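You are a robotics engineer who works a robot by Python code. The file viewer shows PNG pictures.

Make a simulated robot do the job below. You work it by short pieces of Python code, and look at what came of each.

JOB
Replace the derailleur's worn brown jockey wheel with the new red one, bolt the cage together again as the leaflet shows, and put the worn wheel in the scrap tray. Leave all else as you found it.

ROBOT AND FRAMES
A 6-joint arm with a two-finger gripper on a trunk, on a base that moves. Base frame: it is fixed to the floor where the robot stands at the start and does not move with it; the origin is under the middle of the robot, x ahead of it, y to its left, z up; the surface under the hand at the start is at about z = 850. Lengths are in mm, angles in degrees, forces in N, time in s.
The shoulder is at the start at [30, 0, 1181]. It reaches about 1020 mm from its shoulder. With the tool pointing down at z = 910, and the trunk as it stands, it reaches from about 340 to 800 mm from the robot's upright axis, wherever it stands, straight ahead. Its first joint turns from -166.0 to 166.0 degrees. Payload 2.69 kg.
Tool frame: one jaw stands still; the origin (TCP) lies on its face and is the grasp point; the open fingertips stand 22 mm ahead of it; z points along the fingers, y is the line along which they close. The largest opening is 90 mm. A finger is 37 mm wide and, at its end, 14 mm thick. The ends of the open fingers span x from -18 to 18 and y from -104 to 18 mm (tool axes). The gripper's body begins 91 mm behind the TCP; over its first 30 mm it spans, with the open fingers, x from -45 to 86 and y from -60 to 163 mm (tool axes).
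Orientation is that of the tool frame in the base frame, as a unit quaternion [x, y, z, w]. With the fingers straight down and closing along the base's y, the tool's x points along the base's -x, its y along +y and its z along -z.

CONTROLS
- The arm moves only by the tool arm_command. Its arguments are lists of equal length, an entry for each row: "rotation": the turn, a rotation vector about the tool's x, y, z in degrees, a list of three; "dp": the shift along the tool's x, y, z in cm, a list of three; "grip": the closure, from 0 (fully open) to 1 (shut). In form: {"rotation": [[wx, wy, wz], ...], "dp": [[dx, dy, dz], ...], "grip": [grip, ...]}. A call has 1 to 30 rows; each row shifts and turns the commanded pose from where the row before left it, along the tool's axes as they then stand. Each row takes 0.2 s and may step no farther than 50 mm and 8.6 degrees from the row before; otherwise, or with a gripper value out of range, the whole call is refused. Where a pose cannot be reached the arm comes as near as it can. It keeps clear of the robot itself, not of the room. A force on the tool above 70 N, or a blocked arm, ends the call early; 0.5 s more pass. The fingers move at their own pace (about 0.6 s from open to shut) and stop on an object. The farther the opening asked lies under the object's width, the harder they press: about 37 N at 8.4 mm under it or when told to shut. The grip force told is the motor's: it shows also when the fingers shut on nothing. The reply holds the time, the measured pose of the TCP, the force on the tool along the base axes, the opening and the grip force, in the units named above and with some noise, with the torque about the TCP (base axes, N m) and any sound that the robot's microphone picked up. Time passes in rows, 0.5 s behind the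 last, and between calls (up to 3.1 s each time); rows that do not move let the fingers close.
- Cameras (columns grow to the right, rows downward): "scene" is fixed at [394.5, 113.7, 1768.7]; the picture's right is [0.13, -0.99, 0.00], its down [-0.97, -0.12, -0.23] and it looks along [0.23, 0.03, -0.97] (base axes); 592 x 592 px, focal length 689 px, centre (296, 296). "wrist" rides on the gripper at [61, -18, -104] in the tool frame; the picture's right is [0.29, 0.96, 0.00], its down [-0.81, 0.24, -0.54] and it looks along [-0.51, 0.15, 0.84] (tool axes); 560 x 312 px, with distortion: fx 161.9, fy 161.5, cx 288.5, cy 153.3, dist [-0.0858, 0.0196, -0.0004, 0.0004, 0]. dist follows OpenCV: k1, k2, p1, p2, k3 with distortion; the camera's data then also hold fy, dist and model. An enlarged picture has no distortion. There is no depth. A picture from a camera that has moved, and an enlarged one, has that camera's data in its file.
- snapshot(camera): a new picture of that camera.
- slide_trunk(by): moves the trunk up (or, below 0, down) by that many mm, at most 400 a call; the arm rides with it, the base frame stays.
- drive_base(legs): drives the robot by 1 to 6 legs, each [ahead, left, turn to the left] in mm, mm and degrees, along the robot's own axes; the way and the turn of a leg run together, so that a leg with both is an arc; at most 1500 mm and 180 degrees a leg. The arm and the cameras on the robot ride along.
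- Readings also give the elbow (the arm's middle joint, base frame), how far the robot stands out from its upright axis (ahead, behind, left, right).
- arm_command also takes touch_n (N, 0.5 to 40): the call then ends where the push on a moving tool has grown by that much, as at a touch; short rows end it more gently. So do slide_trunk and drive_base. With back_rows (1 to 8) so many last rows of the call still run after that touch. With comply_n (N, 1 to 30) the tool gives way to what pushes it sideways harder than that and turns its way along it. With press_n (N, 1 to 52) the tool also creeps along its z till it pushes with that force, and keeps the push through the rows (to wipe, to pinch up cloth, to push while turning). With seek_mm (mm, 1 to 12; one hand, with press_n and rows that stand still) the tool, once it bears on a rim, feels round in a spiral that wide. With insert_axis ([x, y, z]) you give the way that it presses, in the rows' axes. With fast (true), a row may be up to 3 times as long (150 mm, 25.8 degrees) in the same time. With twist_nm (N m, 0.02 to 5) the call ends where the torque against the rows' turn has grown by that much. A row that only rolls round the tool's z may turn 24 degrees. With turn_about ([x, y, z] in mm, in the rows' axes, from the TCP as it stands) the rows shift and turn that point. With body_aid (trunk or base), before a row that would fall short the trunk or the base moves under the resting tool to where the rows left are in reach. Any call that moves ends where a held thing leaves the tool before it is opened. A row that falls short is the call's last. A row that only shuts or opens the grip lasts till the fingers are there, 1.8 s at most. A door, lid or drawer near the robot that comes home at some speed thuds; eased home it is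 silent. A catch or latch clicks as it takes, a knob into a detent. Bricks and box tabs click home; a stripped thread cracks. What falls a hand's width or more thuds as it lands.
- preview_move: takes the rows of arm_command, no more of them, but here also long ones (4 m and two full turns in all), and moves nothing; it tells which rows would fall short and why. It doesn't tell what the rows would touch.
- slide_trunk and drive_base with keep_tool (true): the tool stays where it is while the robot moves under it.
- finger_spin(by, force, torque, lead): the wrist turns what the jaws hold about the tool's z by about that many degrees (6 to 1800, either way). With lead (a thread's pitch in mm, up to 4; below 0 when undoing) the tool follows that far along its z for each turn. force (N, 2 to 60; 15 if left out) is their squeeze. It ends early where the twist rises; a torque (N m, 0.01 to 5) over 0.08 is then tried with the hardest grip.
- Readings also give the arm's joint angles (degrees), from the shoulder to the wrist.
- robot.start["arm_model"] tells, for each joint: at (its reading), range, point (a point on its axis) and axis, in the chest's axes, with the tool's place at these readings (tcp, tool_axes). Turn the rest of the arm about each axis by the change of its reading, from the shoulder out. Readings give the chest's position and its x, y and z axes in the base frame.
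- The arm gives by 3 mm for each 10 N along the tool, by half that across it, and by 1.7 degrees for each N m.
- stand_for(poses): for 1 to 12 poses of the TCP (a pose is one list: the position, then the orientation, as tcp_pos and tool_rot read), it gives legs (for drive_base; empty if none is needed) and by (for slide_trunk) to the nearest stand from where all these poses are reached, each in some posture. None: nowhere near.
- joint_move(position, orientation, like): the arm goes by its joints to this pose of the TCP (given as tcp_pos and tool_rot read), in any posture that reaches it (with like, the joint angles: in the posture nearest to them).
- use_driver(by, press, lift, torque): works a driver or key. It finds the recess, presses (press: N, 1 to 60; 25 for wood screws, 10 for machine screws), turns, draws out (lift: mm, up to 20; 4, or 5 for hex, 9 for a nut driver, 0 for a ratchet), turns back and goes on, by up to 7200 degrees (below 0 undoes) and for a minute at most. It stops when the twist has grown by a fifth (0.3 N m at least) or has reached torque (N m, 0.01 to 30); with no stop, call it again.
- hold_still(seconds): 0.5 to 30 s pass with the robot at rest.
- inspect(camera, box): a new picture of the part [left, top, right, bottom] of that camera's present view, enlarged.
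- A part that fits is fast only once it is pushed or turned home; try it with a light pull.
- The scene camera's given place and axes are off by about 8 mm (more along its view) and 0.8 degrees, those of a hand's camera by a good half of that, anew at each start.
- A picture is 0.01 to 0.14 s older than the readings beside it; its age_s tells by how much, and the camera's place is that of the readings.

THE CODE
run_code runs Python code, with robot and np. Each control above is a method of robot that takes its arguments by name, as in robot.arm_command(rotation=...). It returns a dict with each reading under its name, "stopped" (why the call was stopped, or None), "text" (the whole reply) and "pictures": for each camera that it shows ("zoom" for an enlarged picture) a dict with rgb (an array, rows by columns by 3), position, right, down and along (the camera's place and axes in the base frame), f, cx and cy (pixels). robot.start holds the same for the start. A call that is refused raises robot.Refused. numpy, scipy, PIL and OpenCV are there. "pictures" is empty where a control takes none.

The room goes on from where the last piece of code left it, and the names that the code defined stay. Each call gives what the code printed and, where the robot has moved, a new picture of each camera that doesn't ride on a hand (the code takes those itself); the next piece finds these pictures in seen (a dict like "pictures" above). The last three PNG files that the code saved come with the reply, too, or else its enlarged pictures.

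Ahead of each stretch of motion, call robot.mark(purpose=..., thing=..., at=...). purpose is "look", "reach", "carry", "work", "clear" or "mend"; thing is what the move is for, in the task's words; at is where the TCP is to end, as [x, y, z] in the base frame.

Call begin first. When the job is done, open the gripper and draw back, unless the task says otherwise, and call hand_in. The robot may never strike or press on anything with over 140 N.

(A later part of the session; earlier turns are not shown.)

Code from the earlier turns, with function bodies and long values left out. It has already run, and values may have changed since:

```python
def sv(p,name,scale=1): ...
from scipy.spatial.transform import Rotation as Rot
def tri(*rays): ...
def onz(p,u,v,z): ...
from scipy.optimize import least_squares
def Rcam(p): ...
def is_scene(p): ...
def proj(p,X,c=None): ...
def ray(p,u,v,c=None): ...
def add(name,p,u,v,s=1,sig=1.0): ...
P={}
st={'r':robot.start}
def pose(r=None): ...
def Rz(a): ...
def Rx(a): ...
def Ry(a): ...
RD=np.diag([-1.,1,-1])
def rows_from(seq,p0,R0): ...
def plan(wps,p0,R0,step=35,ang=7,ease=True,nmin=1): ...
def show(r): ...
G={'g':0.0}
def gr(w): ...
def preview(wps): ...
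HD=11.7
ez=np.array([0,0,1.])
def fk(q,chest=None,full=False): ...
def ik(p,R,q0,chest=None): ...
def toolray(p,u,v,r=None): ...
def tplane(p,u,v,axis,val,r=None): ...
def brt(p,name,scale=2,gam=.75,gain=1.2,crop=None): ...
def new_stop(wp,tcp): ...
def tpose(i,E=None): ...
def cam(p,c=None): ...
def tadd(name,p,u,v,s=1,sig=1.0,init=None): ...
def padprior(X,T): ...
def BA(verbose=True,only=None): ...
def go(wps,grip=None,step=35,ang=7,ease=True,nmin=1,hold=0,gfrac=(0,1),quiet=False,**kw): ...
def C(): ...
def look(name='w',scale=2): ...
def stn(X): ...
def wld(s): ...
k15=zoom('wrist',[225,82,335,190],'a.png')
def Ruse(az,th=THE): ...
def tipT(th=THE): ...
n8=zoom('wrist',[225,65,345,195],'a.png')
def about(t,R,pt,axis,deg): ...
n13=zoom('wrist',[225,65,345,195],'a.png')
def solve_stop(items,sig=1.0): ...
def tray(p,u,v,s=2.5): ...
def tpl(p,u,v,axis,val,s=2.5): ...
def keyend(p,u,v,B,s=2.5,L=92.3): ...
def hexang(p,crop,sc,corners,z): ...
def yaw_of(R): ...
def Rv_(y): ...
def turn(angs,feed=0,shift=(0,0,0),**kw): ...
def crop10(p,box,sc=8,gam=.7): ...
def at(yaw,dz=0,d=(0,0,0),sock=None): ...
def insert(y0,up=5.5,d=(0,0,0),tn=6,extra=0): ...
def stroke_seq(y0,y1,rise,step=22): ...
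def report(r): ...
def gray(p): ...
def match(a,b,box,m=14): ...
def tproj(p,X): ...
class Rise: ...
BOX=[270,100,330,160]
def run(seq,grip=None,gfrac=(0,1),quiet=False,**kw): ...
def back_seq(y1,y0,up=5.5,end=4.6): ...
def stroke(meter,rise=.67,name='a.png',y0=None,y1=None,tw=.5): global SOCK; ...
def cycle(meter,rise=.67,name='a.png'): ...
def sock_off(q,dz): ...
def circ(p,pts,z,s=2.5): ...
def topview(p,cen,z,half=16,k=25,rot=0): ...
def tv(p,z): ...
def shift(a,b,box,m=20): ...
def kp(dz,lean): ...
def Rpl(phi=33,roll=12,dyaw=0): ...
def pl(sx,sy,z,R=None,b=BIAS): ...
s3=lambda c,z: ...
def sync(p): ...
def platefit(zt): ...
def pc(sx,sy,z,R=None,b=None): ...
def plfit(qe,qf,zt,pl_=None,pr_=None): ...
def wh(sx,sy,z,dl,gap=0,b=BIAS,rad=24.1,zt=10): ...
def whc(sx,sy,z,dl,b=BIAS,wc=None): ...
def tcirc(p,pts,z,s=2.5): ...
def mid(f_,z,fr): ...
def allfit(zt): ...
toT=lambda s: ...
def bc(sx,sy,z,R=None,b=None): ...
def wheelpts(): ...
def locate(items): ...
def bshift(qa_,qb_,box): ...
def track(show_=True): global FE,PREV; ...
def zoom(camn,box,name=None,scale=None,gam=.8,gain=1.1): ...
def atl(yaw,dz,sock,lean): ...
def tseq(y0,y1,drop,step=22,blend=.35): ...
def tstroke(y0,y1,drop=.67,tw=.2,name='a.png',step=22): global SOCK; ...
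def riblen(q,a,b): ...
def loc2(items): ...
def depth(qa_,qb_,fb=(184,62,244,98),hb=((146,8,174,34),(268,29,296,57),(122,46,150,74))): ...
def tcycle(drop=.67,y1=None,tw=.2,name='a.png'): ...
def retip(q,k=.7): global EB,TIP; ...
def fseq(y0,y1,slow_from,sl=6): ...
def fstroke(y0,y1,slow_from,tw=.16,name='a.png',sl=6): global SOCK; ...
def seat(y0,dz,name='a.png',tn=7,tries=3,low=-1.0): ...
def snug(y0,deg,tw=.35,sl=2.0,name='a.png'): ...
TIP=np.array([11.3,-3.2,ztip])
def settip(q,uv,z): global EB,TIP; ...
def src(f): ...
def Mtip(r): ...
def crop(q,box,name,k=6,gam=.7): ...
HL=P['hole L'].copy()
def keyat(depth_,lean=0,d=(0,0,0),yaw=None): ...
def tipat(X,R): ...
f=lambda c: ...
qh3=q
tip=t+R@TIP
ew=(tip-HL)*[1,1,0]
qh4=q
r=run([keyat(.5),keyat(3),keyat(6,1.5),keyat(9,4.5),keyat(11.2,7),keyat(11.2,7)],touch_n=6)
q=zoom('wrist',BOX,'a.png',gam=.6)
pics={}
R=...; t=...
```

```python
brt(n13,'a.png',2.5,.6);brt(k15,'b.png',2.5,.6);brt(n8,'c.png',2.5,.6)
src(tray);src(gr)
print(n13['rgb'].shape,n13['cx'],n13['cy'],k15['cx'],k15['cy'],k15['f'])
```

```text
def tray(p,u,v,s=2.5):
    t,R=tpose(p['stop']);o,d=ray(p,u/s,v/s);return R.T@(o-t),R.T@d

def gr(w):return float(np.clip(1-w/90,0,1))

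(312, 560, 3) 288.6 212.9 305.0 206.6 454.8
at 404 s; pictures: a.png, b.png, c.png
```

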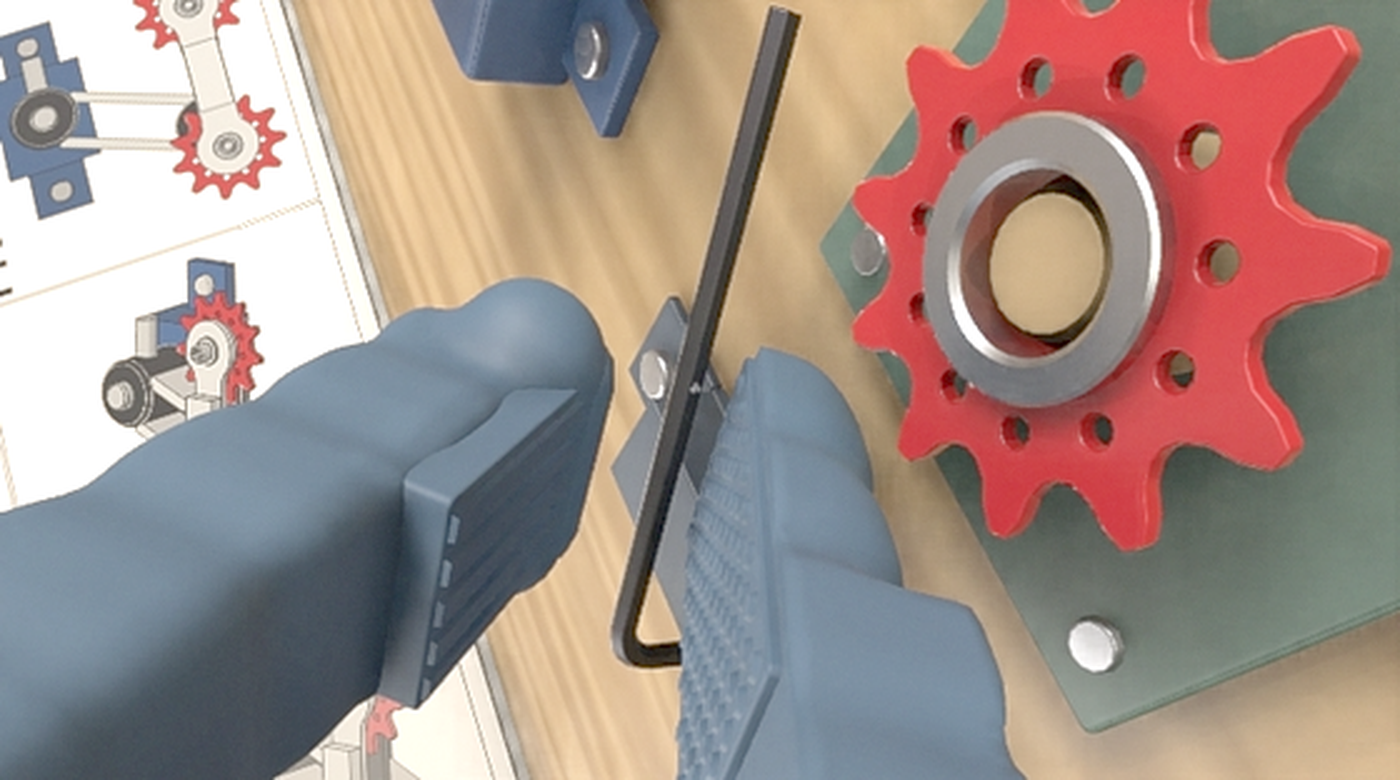

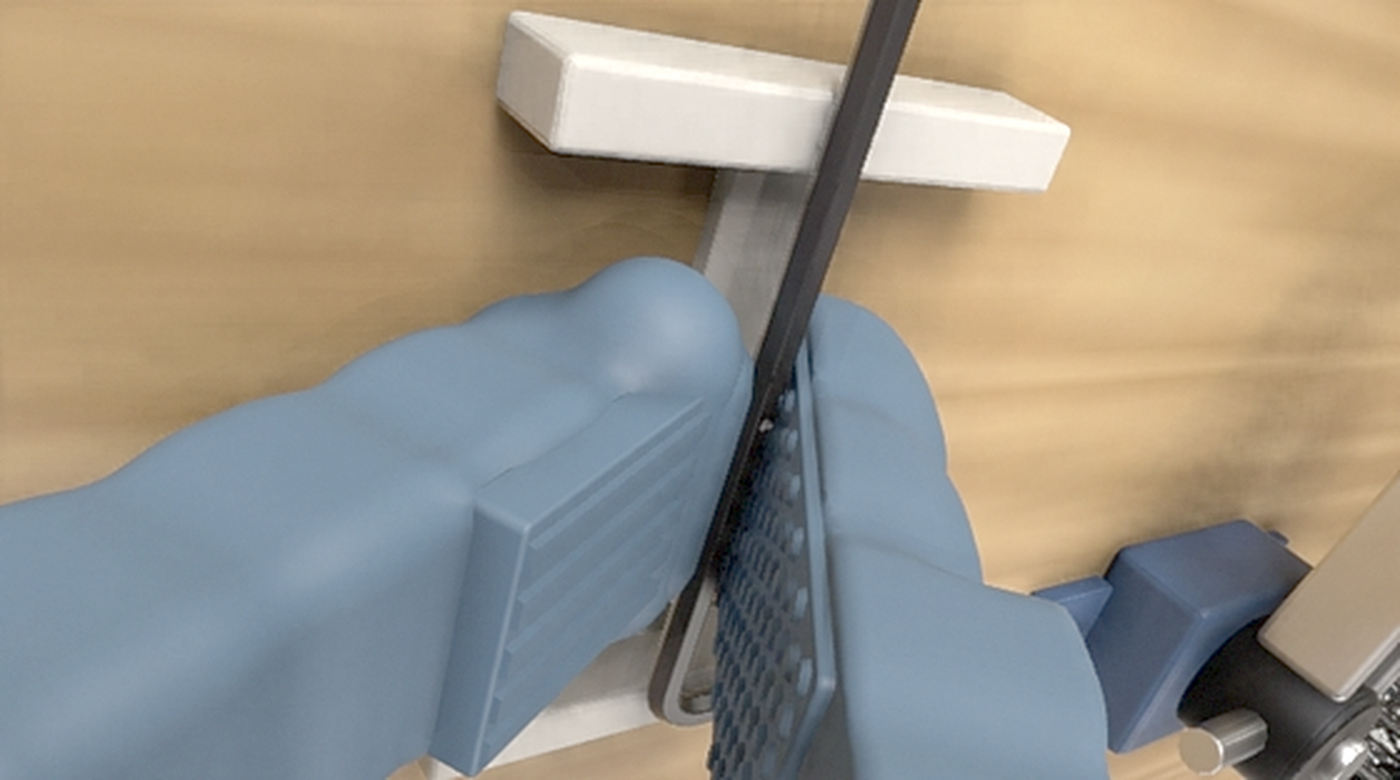

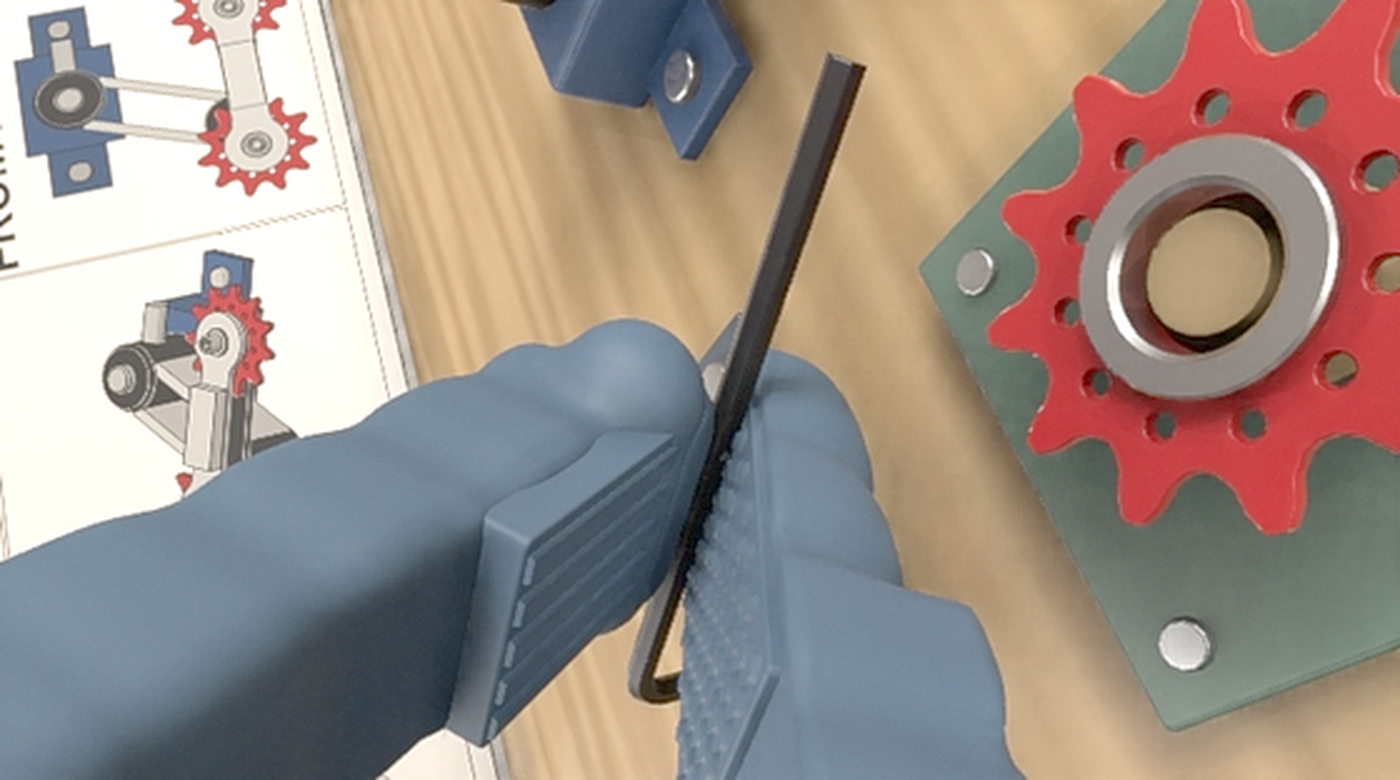

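```python
t,R=C()
robot.mark(purpose='clear',thing='hex key in the holder',at=[float(x) for x in t+R@[0,3,-40]])
seq=[(t+R@[0,0,.8],R),(t+R@[0,.3,1.0],R),(t+R@[0,1.5,1.0],R),(t+R@[0,3,-3],R),(t+R@[0,3.5,-14],R),(t+R@[0,3.5,-30],R),(t+R@[0,3.5,-40],R)]
r=run(seq,grip=gr(22),gfrac=(.14,.45))
q=zoom('wrist',[225,100,335,230],'a.png',gam=.6);qk=q
solve=None
print(proj(q,HL)*2.5,proj(q,P['holder rivet R'])*2.5,proj(q,P['holder rivet L'])*2.5,proj(q,P['holder foot corner'])*2.5)
```

```text
t 406.2 pos [640.1, 266.4, 930.9] rot [0.947, 0.316, 0.056, -0.02] F [0.7, -0.4, 0.3] M [0.0, -0.03, -0.01] w 21.9 gf 0.1 q [-23.1, 51.0, 0.0, 83.7, 2.8, 38.7, 164.1] stop None
  > joints allow a turn about the tool's z of: [0.0, -330.0]
  meas-cmd [ 3.03 -0.65  0.71] [0.   0.23 0.21]
[717.08  57.77] [920.73 229.57] [605.9  -52.98] [986.47 214.  ]
at 406 s; pictures: scene, a.png
```

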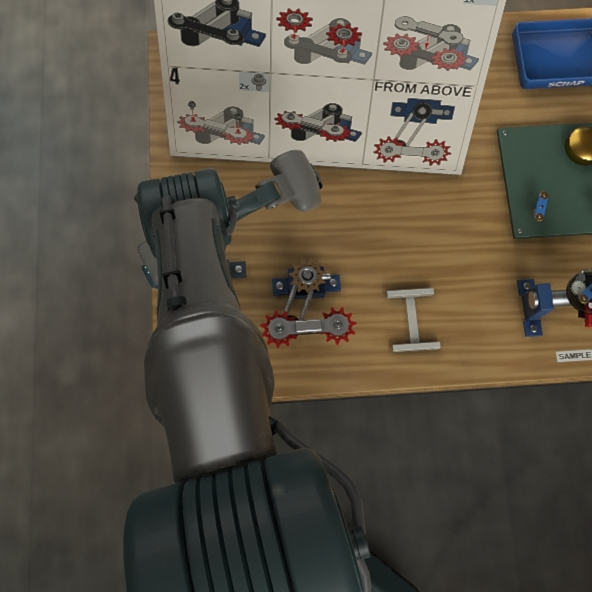

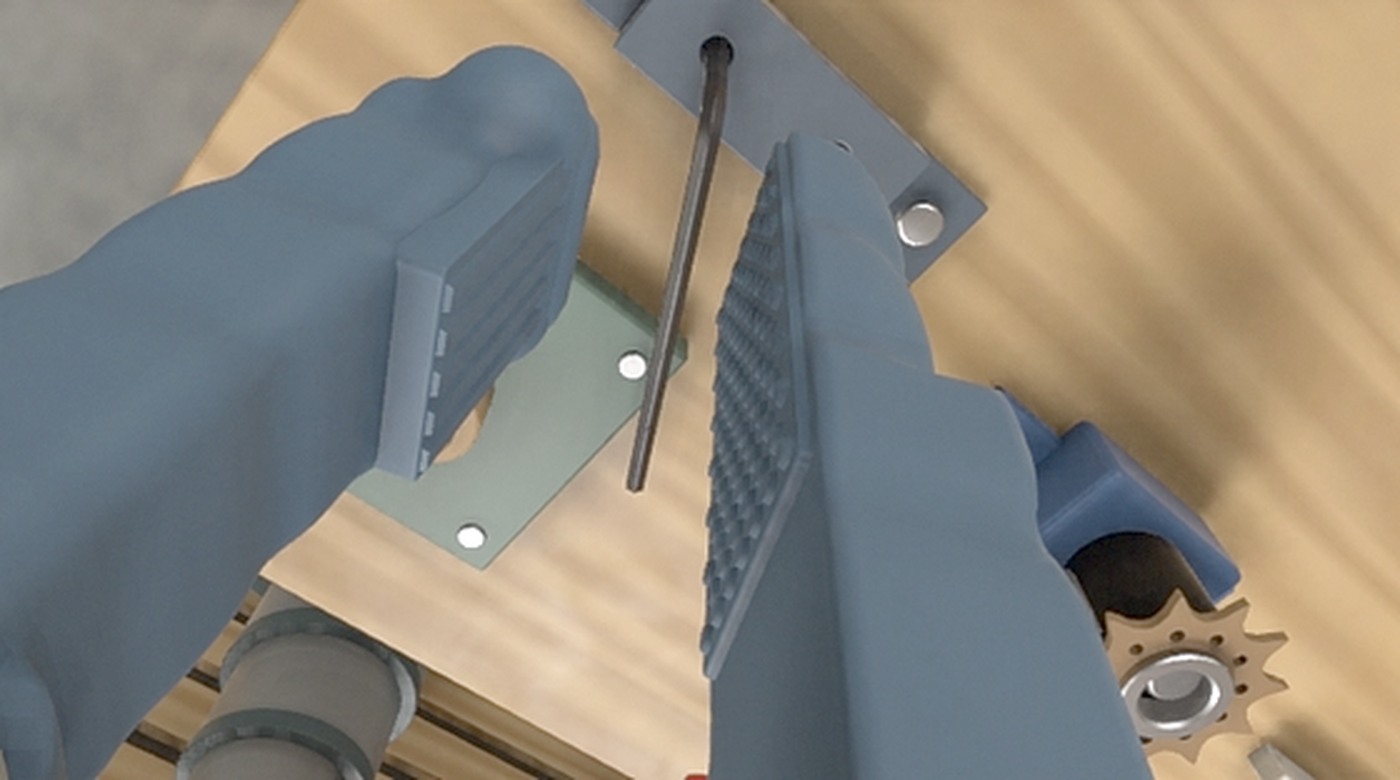

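```python
solve_stop([('hole L',qk,717,53,2.5),('holder rivet R',qk,921,225,2.5),('holder foot corner',qk,988,208,2.5),('green rivet3',qk,632,366,2.5),('green rivet',qk,470,538,2.5)])
def keymodel(x):
    hd,dr,sd=x
    u=Rz(HD+hd)@Ry(dr)@np.array([1,0,0.]);up=Rz(HD+hd)@Ry(dr)@Rx(sd)@np.array([0,0,1.])
    B=HL-ez*6+up*27.8;return B,u,up
def kres(x):
    B,u,up=keymodel(x)
    return np.r_[proj(qk,B+u*92.3)*2.5-[635,487],(x[2])/2,(x[1]-10)/3]
s=least_squares(kres,[205,10,0]);print(s.x,s.fun);KB2,KU,KUP=keymodel(s.x)
print(proj(qk,KB2)*2.5,proj(qk,KB2+KU*20)*2.5,proj(qk,KB2+KU*46)*2.5)
t,R=tpose(qk['stop']);print('true-cmd',t-C()[0]);st['cmd']=(t.copy(),R.copy());BIAS=pose()[0]-t
# where the key sat in my first tilted grip
o,d=tray(n8,846,62);o2,d2=tray(n8,640,690)
for y in(-2.1,-2.5):print(tpl(n8,846,62,1,y),tpl(n8,643,690,1,y),tpl(n8,722,457,1,y))
```

```text
stop 168 e [-0.52 -0.71 -0.16 -0.01 -0.01 -0.02] res [-0.1 -0.   0.1  0.3 -0.4  0.9  0.2  0.   0.3 -0.7]
[209.96  10.94  -0.  ] [-0.    0.03 -0.    0.31]
[710.75 110.13] [690.12 212.76] [667.31 326.24]
true-cmd [2.05 0.62 0.81]
[55.95 -2.1  -5.12] [-21.99  -2.1  -10.67] [ 14.73  -2.1  -10.73]
[56.13 -2.5  -7.79] [-19.71  -2.5  -13.19] [ 16.02  -2.5  -13.24]
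at 406 s; pictures: none, as the robot has not moved
```

```python
print('block',stn(onz(qh4,255/2.5,217/2.5,866.7)),stn(onz(qh4,1047/2.5,489/2.5,866.7)))
print('plate corner',stn(onz(qk,687/2.5,343/2.5,859)),stn(onz(qk,483/2.5,570/2.5,859)),stn(P['green rivet3']),stn(P['new wheel']))
def kgrasp(s_=40,gap=0,back=0,hd=210,dr=10.5,th=33,zk=1.5):
    R=Ruse(hd-180,th);n=np.cross(ez,Rz(HD+hd)@[1,0,0]);R=Rot.from_rotvec(n*np.radians(dr)).as_matrix()@R
    return (KB2+KU*s_-R@np.array([0,-2.1-gap,zk+back]),R)
prof=[(0,22),(3,22),(8,20.5),(13,16),(16,9),(18,0),(19,-15),(28,-22),(32,-45),(40,-70)]
for s_,gap in((40,0),(40,3),(42,3)):
    t,R=kgrasp(s_,gap);print(s_,gap,stn(t),Rz(-HD)@R[:,0],Rz(-HD)@R[:,2])
    for x in(-18.5,18.5):print('  ',x,[tuple(int(round(v)) for v in stn(t+R@[x,y,z])) for y,z in prof])
    print('   head',[tuple(int(round(v)) for v in stn(t+R@[x,y,z])) for x,y,z in((30,100,-91),(45,163,-91),(45,60,-91),(86,0,-91))])
```

```text
block [132.68 322.21 866.7 ] [156.15 263.58 866.7 ]
plate corner [ 91.11 270.06 859.  ] [  9.38 267.21 859.  ] [ 79.66 276.   860.84] [ 48.41 304.38 882.45]
40 0 [104.12 286.93 879.52] [-0.85 -0.49 -0.18] [ 0.51 -0.68 -0.54]
   -18.5 [(131, 281, 871), (131, 283, 869), (129, 287, 865), (126, 292, 864), (122, 299, 865), (117, 306, 868), (110, 317, 875), (105, 326, 872), (93, 344, 881), (79, 365, 887)]
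   18.5 [(99, 263, 864), (99, 265, 862), (98, 268, 859), (95, 274, 857), (91, 281, 858), (86, 288, 861), (78, 298, 869), (73, 308, 865), (61, 326, 874), (47, 347, 881)]
   head [(19, 389, 840), (-3, 416, 786), (11, 359, 871), (-15, 306, 913)]
40 3 [103.7  288.57 877.05] [-0.85 -0.49 -0.18] [ 0.51 -0.68 -0.54]
   -18.5 [(131, 283, 869), (130, 284, 866), (129, 288, 863), (126, 294, 861), (122, 300, 862), (117, 308, 866), (109, 318, 873), (104, 328, 869), (92, 346, 878), (78, 367, 885)]
   18.5 [(99, 265, 862), (99, 266, 859), (97, 270, 856), (94, 276, 854), (90, 282, 856), (85, 289, 859), (78, 300, 866), (73, 310, 862), (61, 327, 871), (47, 349, 878)]
   head [(18, 390, 838), (-3, 417, 783), (11, 361, 868), (-16, 308, 910)]
42 3 [102.   287.59 876.67] [-0.85 -0.49 -0.18] [ 0.51 -0.68 -0.54]
   -18.5 [(129, 282, 868), (128, 283, 866), (127, 287, 862), (124, 293, 861), (120, 299, 862), (115, 307, 865), (108, 317, 872), (103, 327, 869), (91, 345, 878), (77, 366, 885)]
   18.5 [(97, 264, 862), (97, 265, 859), (95, 269, 856), (93, 275, 854), (89, 281, 855), (84, 288, 858), (76, 299, 866), (71, 309, 862), (59, 326, 871), (45, 348, 878)]
   head [(16, 389, 837), (-5, 416, 783), (9, 360, 868), (-17, 307, 910)]
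at 406 s; pictures: none, as the robot has not moved
```

```python
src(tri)
def tri2(obs):
    A=np.zeros((3,3));b=np.zeros(3);L=[]
    for p,u,v in obs:
        o,d=ray(p,u/2.5,v/2.5);d=d/np.linalg.norm(d);M=np.eye(3)-np.outer(d,d);A+=M;b+=M@o;L.append((o,M))
    X=np.linalg.solve(A,b);return X,[round(float(np.linalg.norm(M@(X-o))),2) for o,M in L]
X,res=tri2([(n13,821,245),(n8,920,268),(qk,687,343)]);print('plate corner',stn(X),res)
X,res=tri2([(n13,1086,731),(n8,1168,729)]);print('plate corner2',stn(X),res)
out=[(612,308),(635,284),(700,295),(760,322),(810,370),(850,440),(878,520),(887,610),(920,690),(945,780)]
for x in(18.5,15,12):print(x,[tuple(np.round(tpl(qh4,u,v,0,x)[1:],1).tolist()) for u,v in out])
print([tuple(np.round(tpl(n13,u,v,0,18.5)[1:],1).tolist()) for u,v in [(903,585),(972,608),(1000,690),(1005,735)]])
```

```text
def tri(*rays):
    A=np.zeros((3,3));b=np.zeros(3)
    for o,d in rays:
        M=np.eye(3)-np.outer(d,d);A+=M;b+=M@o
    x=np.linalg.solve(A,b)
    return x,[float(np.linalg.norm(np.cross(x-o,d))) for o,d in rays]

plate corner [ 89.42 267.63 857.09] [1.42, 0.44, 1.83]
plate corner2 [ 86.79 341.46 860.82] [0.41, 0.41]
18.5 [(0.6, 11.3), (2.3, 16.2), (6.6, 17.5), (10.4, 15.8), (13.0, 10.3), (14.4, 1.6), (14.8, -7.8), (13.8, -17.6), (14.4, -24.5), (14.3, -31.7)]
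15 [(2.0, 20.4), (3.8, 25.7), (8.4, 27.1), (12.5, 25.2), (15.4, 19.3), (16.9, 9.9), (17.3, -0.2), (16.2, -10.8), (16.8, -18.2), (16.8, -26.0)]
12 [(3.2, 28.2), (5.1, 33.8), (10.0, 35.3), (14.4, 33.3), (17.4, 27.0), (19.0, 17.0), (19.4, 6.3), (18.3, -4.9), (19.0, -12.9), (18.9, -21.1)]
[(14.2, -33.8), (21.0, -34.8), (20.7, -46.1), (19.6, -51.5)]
at 406 s; pictures: none, as the robot has not moved
```

```python
prof=np.array([(0,20),(3,22),(7.5,22),(11.5,20),(14.5,14),(16,5),(16,-5),(16,-25),(23,-28),(23,-50),(35,-70)],float)
pp=np.vstack([np.linspace(a,b,5) for a,b in zip(prof[:-1],prof[1:])])
JP=np.array([(x,y,z) for x in np.linspace(-18,18,7) for y,z in pp])
boxes={'block':((132.7,263.6,840),(156,322,866.7)),'foot':((132.7,240,840),(156,346,853)),'plate':((8,268.5,840),(90,343,859.2)),'rivet':((76,272.5,840),(83,279.5,861)),'table':((-39,-500,800),(700,371.5,850)),'post':((40,296,840),(57,313,886))}
RH=Rz(-HD);O_=wld([0,0,0])
def clr(t,R,pts=None):
    X=((t+(JP if pts is None else pts)@R.T)-O_)@RH.T;o={}
    for k,(a,b) in boxes.items():
        q=np.maximum(np.array(a)-X,X-np.array(b));d=np.linalg.norm(np.maximum(q,0),axis=1)+np.minimum(q.max(1),0);o[k]=round(float(d.min()),1)
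    return o
def kg(s_,phi,gap=0,back=0,th=33,zk=2.5,key=None):
    B,u,up=key or (KB2,KU,KUP)
    n=np.cross(up,u);a=np.radians(90-th)
    z=-up*np.cos(a)+n*np.sin(a);y=np.cross(z,u);R=np.c_[u,y,z]
    R=R@Ry(phi)
    return (B+u*s_-R@np.array([0,-2.1-gap,zk+back]),R)
t,R=kg(40,0);print(stn(t),RH@R[:,0],RH@R[:,2])
t,R=tpose(17);print('stop17',clr(t,R))
for th in(33,38):
  for phi in(0,6,12,18):
    for s_ in(34,37,40,43):
        t,R=kg(s_,phi,1.0,0,th);c=clr(t,R);c2=clr(*kg(s_,phi,1.5,6,th))
        print(th,phi,s_,np.round(RH@R[:,0],2),{k:min(c[k],c2[k]) for k in('block','plate','rivet','table')})
```

```text
[103.62 287.61 880.06] [-0.85 -0.49 -0.19] [ 0.51 -0.68 -0.53]
stop17 {'block': 4.6, 'foot': 14.8, 'plate': 4.6, 'rivet': 11.7, 'table': 12.6, 'post': 18.6}
33 0 34 [-0.85 -0.49 -0.19] {'block': -1.0, 'plate': 4.0, 'rivet': 13.4, 'table': 6.8}
33 0 37 [-0.85 -0.49 -0.19] {'block': 1.0, 'plate': 1.7, 'rivet': 10.4, 'table': 6.2}
33 0 40 [-0.85 -0.49 -0.19] {'block': 3.4, 'plate': -0.1, 'rivet': 7.5, 'table': 5.7}
33 0 43 [-0.85 -0.49 -0.19] {'block': 5.8, 'plate': -1.6, 'rivet': 4.6, 'table': 5.1}
33 6 34 [-0.9  -0.42 -0.13] {'block': -0.6, 'plate': 3.9, 'rivet': 12.8, 'table': 7.5}
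33 6 37 [-0.9  -0.42 -0.13] {'block': 1.6, 'plate': 1.7, 'rivet': 9.9, 'table': 7.0}
33 6 40 [-0.9  -0.42 -0.13] {'block': 4.1, 'plate': -0.1, 'rivet': 7.0, 'table': 6.4}
33 6 43 [-0.9  -0.42 -0.13] {'block': 6.6, 'plate': -1.6, 'rivet': 4.0, 'table': 5.8}
33 12 34 [-0.94 -0.34 -0.07] {'block': 0.3, 'plate': 3.8, 'rivet': 11.9, 'table': 8.4}
33 12 37 [-0.94 -0.34 -0.07] {'block': 2.7, 'plate': 1.5, 'rivet': 9.0, 'table': 7.8}
33 12 40 [-0.94 -0.34 -0.07] {'block': 5.2, 'plate': -0.4, 'rivet': 6.1, 'table': 7.2}
33 12 43 [-0.94 -0.34 -0.07] {'block': 7.8, 'plate': -1.8, 'rivet': 3.3, 'table': 6.7}
33 18 34 [-0.97 -0.26 -0.02] {'block': 1.5, 'plate': 3.3, 'rivet': 10.8, 'table': 9.4}
33 18 37 [-0.97 -0.26 -0.02] {'block': 4.1, 'plate': 0.7, 'rivet': 8.0, 'table': 8.8}
33 18 40 [-0.97 -0.26 -0.02] {'block': 6.7, 'plate': -0.7, 'rivet': 5.1, 'table': 8.2}
33 18 43 [-0.97 -0.26 -0.02] {'block': 9.2, 'plate': -1.5, 'rivet': 2.3, 'table': 7.7}
38 0 34 [-0.85 -0.49 -0.19] {'block': -0.8, 'plate': 3.9, 'rivet': 13.4, 'table': 6.3}
38 0 37 [-0.85 -0.49 -0.19] {'block': 1.3, 'plate': 1.8, 'rivet': 10.5, 'table': 5.7}
38 0 40 [-0.85 -0.49 -0.19] {'block': 3.7, 'plate': 0.1, 'rivet': 7.5, 'table': 5.2}
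38 0 43 [-0.85 -0.49 -0.19] {'block': 6.2, 'plate': -1.3, 'rivet': 4.6, 'table': 4.6}
38 6 34 [-0.9  -0.42 -0.13] {'block': -0.3, 'plate': 3.8, 'rivet': 12.6, 'table': 7.2}
38 6 37 [-0.9  -0.42 -0.13] {'block': 2.0, 'plate': 1.5, 'rivet': 9.7, 'table': 6.6}
38 6 40 [-0.9  -0.42 -0.13] {'block': 4.6, 'plate': -0.5, 'rivet': 6.7, 'table': 6.0}
38 6 43 [-0.9  -0.42 -0.13] {'block': 7.1, 'plate': -2.0, 'rivet': 3.8, 'table': 5.5}
38 12 34 [-0.93 -0.35 -0.06] {'block': 0.7, 'plate': 3.5, 'rivet': 11.6, 'table': 8.2}
38 12 37 [-0.93 -0.35 -0.06] {'block': 3.2, 'plate': 1.1, 'rivet': 8.7, 'table': 7.6}
38 12 40 [-0.93 -0.35 -0.06] {'block': 5.8, 'plate': -0.7, 'rivet': 5.8, 'table': 7.0}
38 12 43 [-0.93 -0.35 -0.06] {'block': 8.3, 'plate': -2.0, 'rivet': 2.9, 'table': 6.5}
38 18 34 [-0.96 -0.27  0.01] {'block': 2.1, 'plate': 2.7, 'rivet': 10.4, 'table': 9.1}
38 18 37 [-0.96 -0.27  0.01] {'block': 4.6, 'plate': 0.6, 'rivet': 7.5, 'table': 8.5}
38 18 40 [-0.96 -0.27  0.01] {'block': 7.1, 'plate': -1.0, 'rivet': 4.7, 'table': 8.0}
38 18 43 [-0.96 -0.27  0.01] {'block': 9.7, 'plate': -1.6, 'rivet': 1.9, 'table': 7.4}
at 406 s; pictures: none, as the robot has not moved
```

```python
KS,KPHI,KTH=37.5,6,35
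tg,Rg=kg(KS,KPHI,6,30,KTH);print(stn(tg),clr(tg,Rg))
t0,R0=C();y0=-143.3
yg=np.degrees(np.arctan2(-Rg[1,0],-Rg[0,0]));print(yg)
def Rp(y,tl):return Rz(y)@Rx(-tl)@RD
E0=Rot.from_matrix(Rp(y0,0).T@R0).as_rotvec();E1=Rot.from_matrix(Rp(yg,55).T@Rg).as_rotvec();print(np.degrees(E0),np.degrees(E1))
sm=lambda x:(lambda c:c*c*(3-2*c))(np.clip(x,0,1))
n=17;w=np.ones(n);w[0]=.45;w[1]=.85;w[-1]=.25;w[-2]=.5;w[-3]=.8;fs=np.cumsum(w)/w.sum()
seq=[];tb=tg-Rg[:,2]*22
for f in fs:
    R=Rp(y0+(yg-y0)*min(1,f/.9),55*sm((f-.42)/.56))@Rot.from_rotvec(E0*(1-sm(f/.4))+E1*sm((f-.6)/.4)).as_matrix()
    a=(1-f)**3*t0+3*(1-f)**2*f*(t0+ez*30)+3*(1-f)*f*f*(tb+ez*25)+f**3*tg
    seq.append((a,R))
rot,dp=rows_from(seq,t0,R0);print(np.round(np.linalg.norm(rot,axis=1),1))
body=np.array([(x,y,z) for x in(-45,45) for y in(-60,60) for z in(-91,-121)]+[(x,y,z) for x in(-35,35) for y in(100,130,163) for z in(-91,-121)]+[(86,0,-91),(0,-40,12),(18,-40,12),(-18,-40,12)],float)
for a,R in seq:print(np.round(stn(a)),min(clr(a,R).values()),min(clr(a,R,body).values()),end=' | ')
print();r=robot.preview_move(rotation=rot,dp=dp,grip=[G['g']]*len(rot));print(r['text'])
```

```text
[ 92.69 313.49 893.25] {'block': 18.8, 'foot': 27.8, 'plate': 10.9, 'rivet': 19.0, 'table': 20.1, 'post': 15.9}
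36.70163735435304
[ 0.29  6.67 -0.32] [-0.79 -4.32  6.08]
[ 6.1 11.4 13.5 13.5 13.5 13.5 13.5 13.7 14.7 15.8 16.1 16.1 15.7 14.8  3.1  0.5  0. ]
[130. 292. 934.] 44.1 51.4 | [129. 293. 938.] 48.0 50.3 | [127. 295. 941.] 51.4 50.0 | [125. 297. 943.] 53.6 50.1 | [121. 299. 943.] 54.5 51.0 | [117. 302. 943.] 54.1 48.4 | [113. 305. 941.] 52.5 44.5 | [109. 308. 938.] 49.7 42.4 | [105. 311. 934.] 43.9 42.7 | [101. 314. 930.] 34.7 45.3 | [ 97. 316. 924.] 27.1 48.6 | [ 94. 317. 918.] 22.0 51.2 | [ 92. 317. 912.] 19.8 52.6 | [ 92. 317. 905.] 17.2 53.5 | [ 92. 315. 899.] 16.0 50.4 | [ 92. 314. 895.] 12.8 48.6 | [ 93. 313. 893.] 10.9 47.2 | 
every row is in reach
at 406 s; pictures: scene
```

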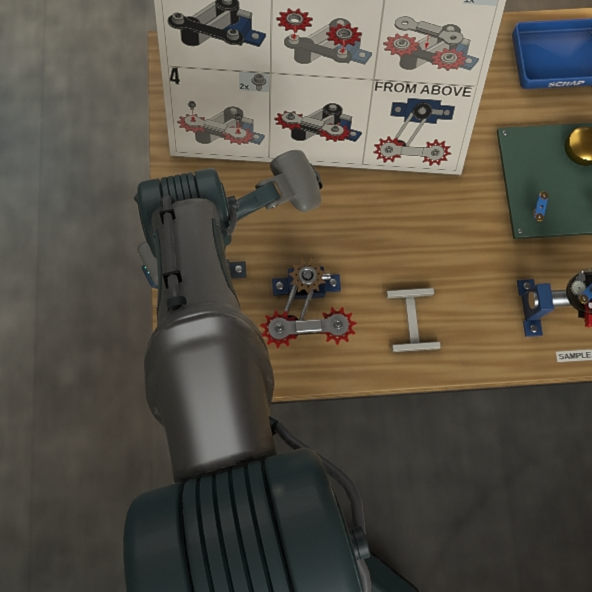

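```python
n=20;w=np.ones(n);w[0]=.45;w[1]=.85;w[-1]=.2;w[-2]=.4;w[-3]=.6;w[-4]=.8;fs=np.cumsum(w)/w.sum()
seq=[]
for f in fs:
    R=Rp(y0+(yg-y0)*(1-(1-f)**1.25),55*sm((f-.38)/.6))@Rot.from_rotvec(E0*(1-sm(f/.4))+E1*sm((f-.6)/.4)).as_matrix()
    a=(1-f)**3*t0+3*(1-f)**2*f*(t0+ez*30)+3*(1-f)*f*f*(tb+ez*28)+f**3*tg
    seq.append((a,R))
KP=np.array([KB2+KU*s for s in np.arange(0,93,2.)])
dk=lambda a,R:np.linalg.norm((a+JP@R.T)[:,None]-KP[None],axis=2).min()
rot,dp=rows_from(seq,t0,R0);print(np.round(np.linalg.norm(rot,axis=1),1));ds=[round(dk(*s),1) for s in seq];print(ds,min(min(clr(*s).values()) for s in seq))
assert min(ds)>9
robot.mark(purpose='reach',thing='hex key in the holder (tilted grip, to lay it flat)',at=[float(x) for x in tg])
r=run(seq,grip=gr(24),fast=True)
q=zoom('wrist',[230,75,390,205],'a.png',gam=.6);qg=q
print(proj(q,KB2)*2.5,proj(q,KB2+KU*92.3)*2.5,[ (k,np.round(proj(q,P[k])*2.5)) for k in('hole L','hole R','holder rivet R','green rivet3','green rivet4')])
```

```text
[ 5.8 10.9 12.6 12.5 12.2 12.  11.7 11.5 11.7 12.1 12.5 12.5 12.2 11.6 10.7  9.4  6.3  3.8  2.   0.7]
[np.float64(26.0), np.float64(28.6), np.float64(31.1), np.float64(33.0), np.float64(34.5), np.float64(35.5), np.float64(35.4), np.float64(34.2), np.float64(31.7), np.float64(29.1), np.float64(26.9), np.float64(25.0), np.float64(23.1), np.float64(21.1), np.float64(18.9), np.float64(16.5), np.float64(14.9), np.float64(14.2), np.float64(13.7), np.float64(13.3)] 10.9
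t 410.5 pos [595.3, 280.3, 892.5] rot [-0.249, 0.852, -0.417, 0.197] F [-0.7, 0.6, -0.7] M [0.03, 0.02, 0.0] w 23.7 gf 0.0 q [-44.3, 62.8, 0.0, 86.0, -68.2, 61.8, 63.4] stop None
  > joints allow a turn about the tool's z of: [110.0, -230.0]
  meas-cmd [-2.56 -0.42 -0.75] [-0.36 -0.13 -0.37]
[456.78 541.23] [615.91 -24.06] [('hole L', array([552., 534.])), ('hole R', array([489., 404.])), ('holder rivet R', array([479., 291.])), ('green rivet3', array([660., 170.])), ('green rivet4', array([855., 495.]))]
at 411 s; pictures: scene, a.png
```

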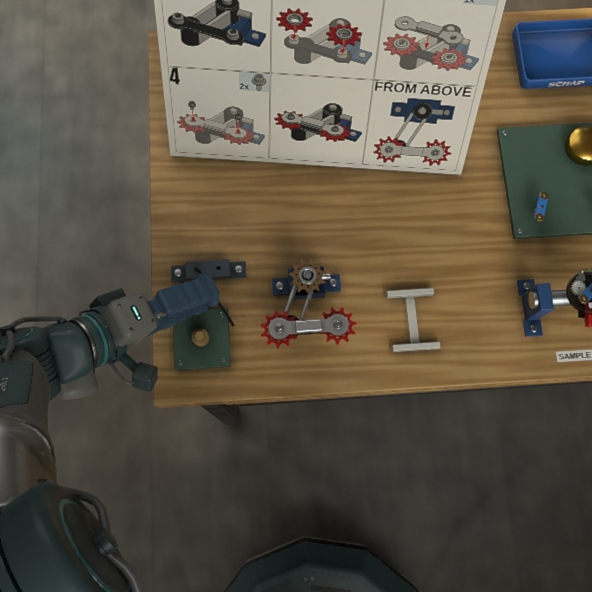

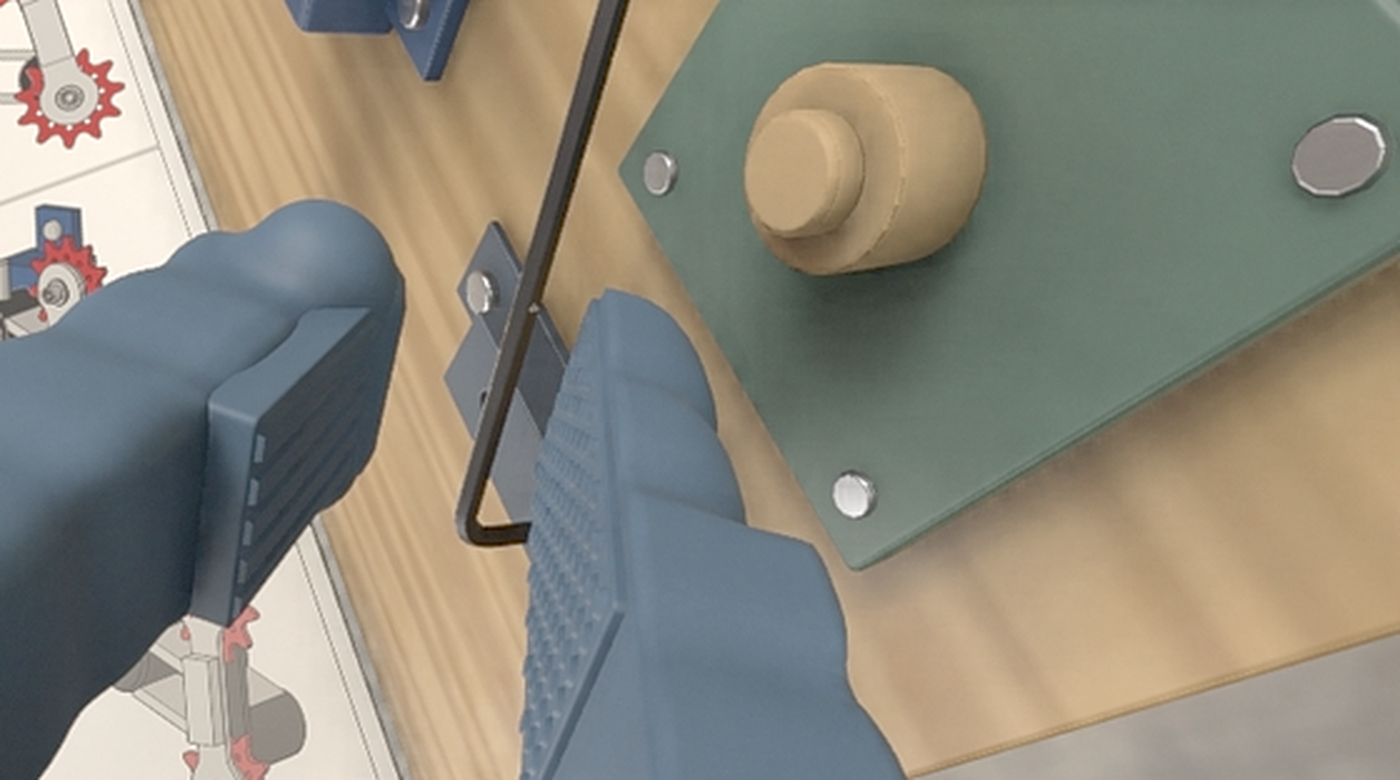

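```python
KBOX=[235,55,385,200]
q=zoom('wrist',KBOX,'a.png',gam=.6);qg2=q
solve_stop([('holder rivet R',qg,479,292,2.5),('green rivet3',qg,659,173,2.5),('green rivet4',qg,852,495,2.5),('green rivet2',qg,1337,157,2.5)])
print(proj(q,KB2)*2.5,proj(q,KB2+KU*92.3)*2.5)
X,res=tri2([(qg,619,174),(qk,687,343),(n8,920,268)]);print(stn(X),res)
X,res=tri2([(qg,857,570),(n13,1086,731),(n8,1168,729)]);print(stn(X),res)
```

```text
stop 169 e [-0.92  0.17  0.36 -0.   -0.   -0.02] res [-0.1  0.1 -0.4 -0.4 -0.1  0.1  0.4  0.1]
[482.24 594.47] [622.98  93.7 ]
[ 89.58 267.97 857.28] [0.94, 1.56, 0.78]
[ 88.46 341.58 858.31] [0.38, 0.64, 0.36]
at 411 s; pictures: a.png
```

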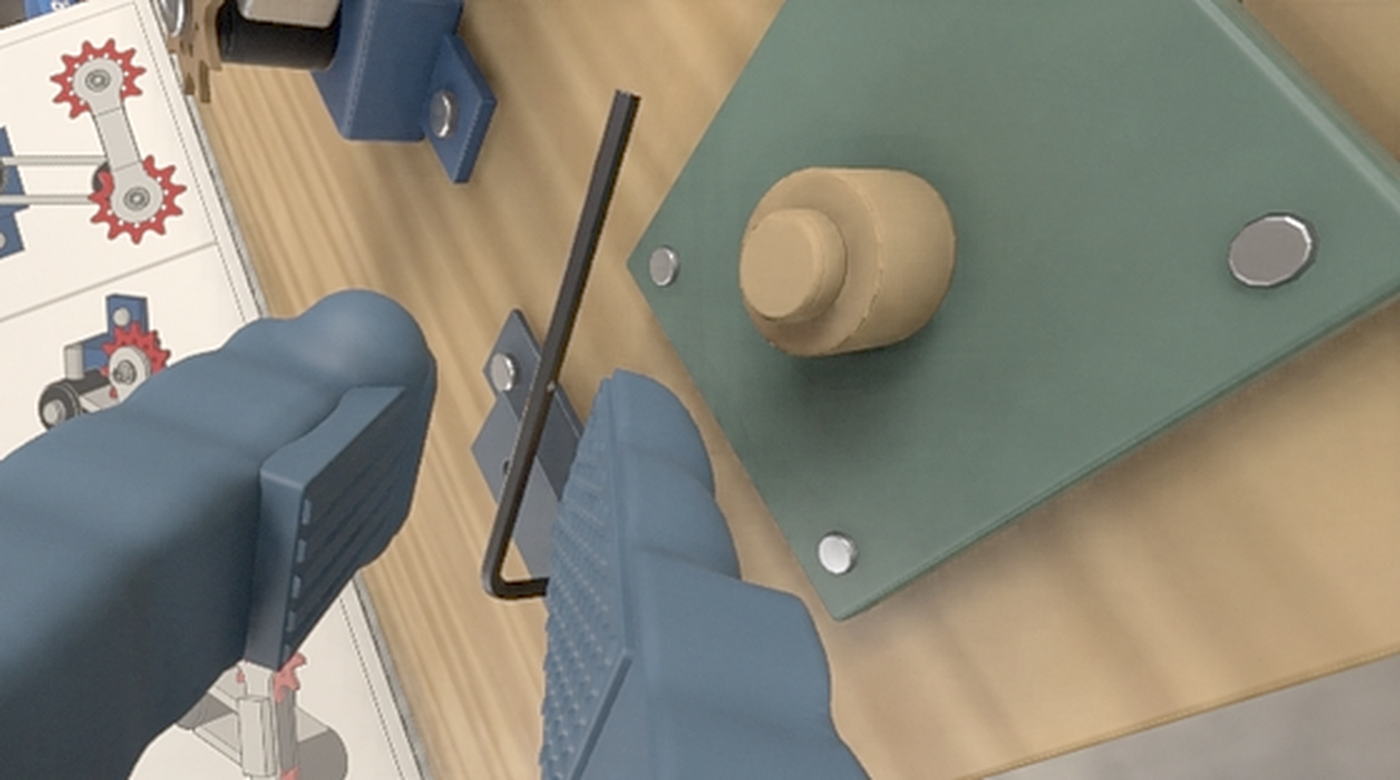

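```python
def kres2(x):
    B,u,up=keymodel(x[:3]);B=B+ez*x[3]
    return np.r_[proj(qk,B+u*(92.3+x[4]))*2.5-[635,488],proj(qg2,B+u*(92.3+x[4]))*2.5-[628,94],proj(qg2,B)*2.5-[488,594],(proj(qk,B)[0]*2.5-711),x[2]/3,x[3],x[4]]
s=least_squares(kres2,[210,10,0,0,0]);print(s.x,np.round(s.fun,1));KB2,KU,KUP=keymodel(s.x[:3]);KB2=KB2+ez*s.x[3]
KUP=KUP
boxes['plate']=((8,268,840),(89.3,343,858.5))
t,R=tpose(qg['stop']);print('true-cmd',t-C()[0],np.degrees(Rot.from_matrix(R@C()[1].T).as_rotvec()));st['cmd']=(t.copy(),R.copy());BIAS=pose()[0]-t
KS=38
seq=[kg(KS,KPHI,g_,b_,KTH) for g_,b_ in((5.6,25),(4.8,18),(3.8,12),(3.1,8.5),(3,8))]
for s_ in seq+[kg(KS,KPHI,1.5,4,KTH),kg(KS,KPHI,0,0,KTH)]:print(clr(*s_))
robot.mark(purpose='reach',thing='hex key in the holder (tilted grip, to lay it flat)',at=[float(x) for x in kg(KS,KPHI,0,0,KTH)[0]])
r=run(seq,grip=gr(14),touch_n=4)
q=zoom('wrist',KBOX,'a.png',gam=.6);qg3=q
print(proj(q,KB2)*2.5,proj(q,KB2+KU*92.3)*2.5,[ (k,np.round(proj(q,P[k])*2.5)) for k in('holder rivet R','green rivet3','green rivet4','green rivet2')])
```

```text
[209.85  10.49   0.07  -1.28   0.25] [-0.8 -2.1 -1.  -1.1 -0.3 -0.2 -0.2  0.  -1.3  0.3]
true-cmd [-0.21 -1.82  0.09] [-0.49 -0.31 -0.32]
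{'block': 15.5, 'foot': 23.8, 'plate': 8.0, 'rivet': 14.1, 'table': 16.5, 'post': 15.6}
{'block': 11.5, 'foot': 19.2, 'plate': 4.6, 'rivet': 9.6, 'table': 13.1, 'post': 15.4}
{'block': 8.5, 'foot': 15.5, 'plate': 2.2, 'rivet': 8.6, 'table': 10.5, 'post': 15.4}
{'block': 6.7, 'foot': 13.4, 'plate': 1.3, 'rivet': 8.8, 'table': 9.0, 'post': 15.8}
{'block': 6.4, 'foot': 13.1, 'plate': 1.2, 'rivet': 8.9, 'table': 8.8, 'post': 15.9}
{'block': 4.4, 'foot': 11.1, 'plate': 1.4, 'rivet': 8.9, 'table': 7.7, 'post': 16.0}
{'block': 2.4, 'foot': 9.2, 'plate': 2.0, 'rivet': 8.8, 'table': 6.6, 'post': 15.8}
t 412.2 pos [609.6, 267.9, 882.2] rot [-0.252, 0.853, -0.413, 0.195] F [-0.7, -0.2, 0.4] M [0.02, 0.01, 0.01] w 13.9 gf 0.0 q [-42.5, 63.8, 0.0, 85.4, -69.4, 60.2, 63.0] stop None
  > joints allow a turn about the tool's z of: [110.0, -230.0]
  meas-cmd [-0.76  2.2   0.36] [0.3  0.06 0.01]
[480.66 658.32] [642.28 100.1 ] [('holder rivet R', array([495., 402.])), ('green rivet3', array([680., 294.])), ('green rivet4', array([886., 635.])), ('green rivet2', array([1497.,  314.]))]
at 412 s; pictures: scene, a.png
```

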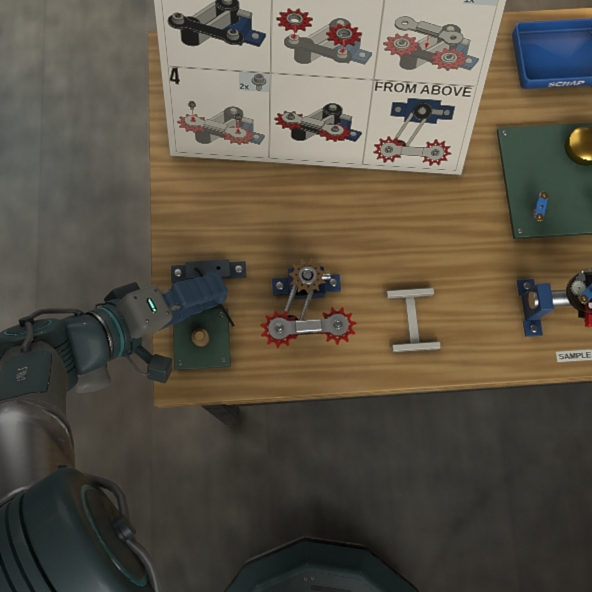

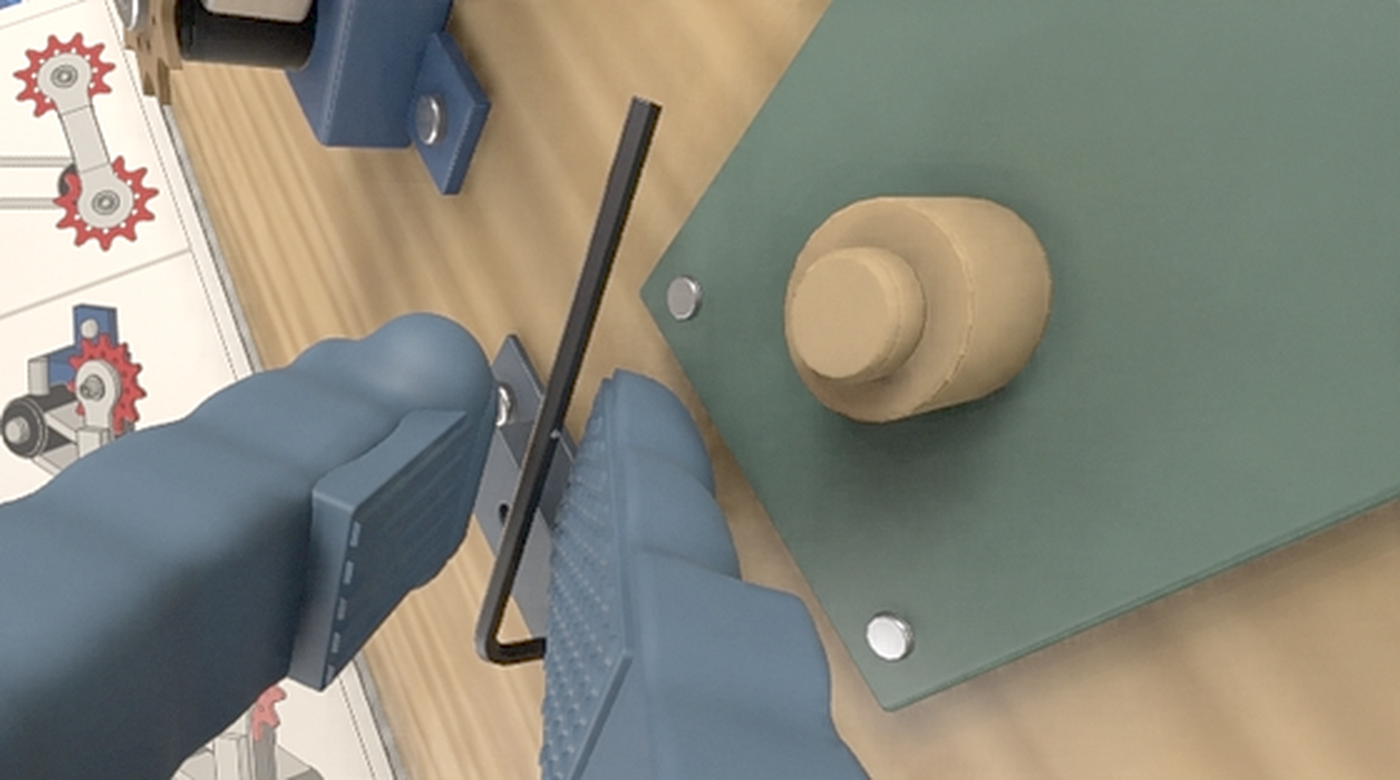

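```python
solve_stop([('green rivet3',qg3,683,298,2.5),('green rivet4',qg3,887,637,2.5),(KB2+KU*92.5,qg3,647,101,2.5)])
t,R=tpose(qg3['stop']);print('true-cmd',t-C()[0],'key in tool',R.T@(KB2+KU*KS-t),R.T@KU,clr(t,R));st['cmd']=(t.copy(),R.copy());BIAS=pose()[0]-t
seq=[kg(KS,KPHI,g_,b_,KTH) for g_,b_ in((1.8,4.5),(.6,1.2),(-.2,0))]
r=run(seq,grip=gr(11),touch_n=4)
q=zoom('wrist',KBOX,'a.png',gam=.6);qg4=q
t,R=tpose(q['stop']);print('key in tool',R.T@(KB2+KU*KS-t))
print(proj(q,KB2)*2.5,proj(q,KB2+KU*92.5)*2.5,[ (k,np.round(proj(q,P[k])*2.5)) for k in('green rivet3','green rivet4')])
```

```text
stop 170 e [-0.11 -0.35  0.36 -0.02  0.01  0.02] res [-0.1 -0.5  0.5  0.  -0.6  0.2]
true-cmd [-0.29  0.71  0.72] key in tool [ 0.29 -5.03 11.48] [ 0.99 -0.    0.1 ] {'block': 6.7, 'foot': 13.8, 'plate': 1.8, 'rivet': 9.1, 'table': 9.4, 'post': 16.0}
t 413.3 pos [615.4, 261.2, 877.7] rot [-0.254, 0.853, -0.414, 0.193] F [-0.2, -0.8, -1.1] M [0.02, -0.01, 0.03] w 10.5 gf 0.0 q [-41.7, 64.1, 0.0, 85.2, -70.0, 59.8, 62.7] stop None
  > joints allow a turn about the tool's z of: [110.0, -230.0]
  meas-cmd [-0.15  2.06 -2.09] [0.1  0.32 0.08]
key in tool [ 0.42 -1.73  1.89]
[495.56 701.35] [678.56 118.04] [('green rivet3', array([713., 324.])), ('green rivet4', array([938., 694.]))]
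at 413 s; pictures: scene, a.png
```

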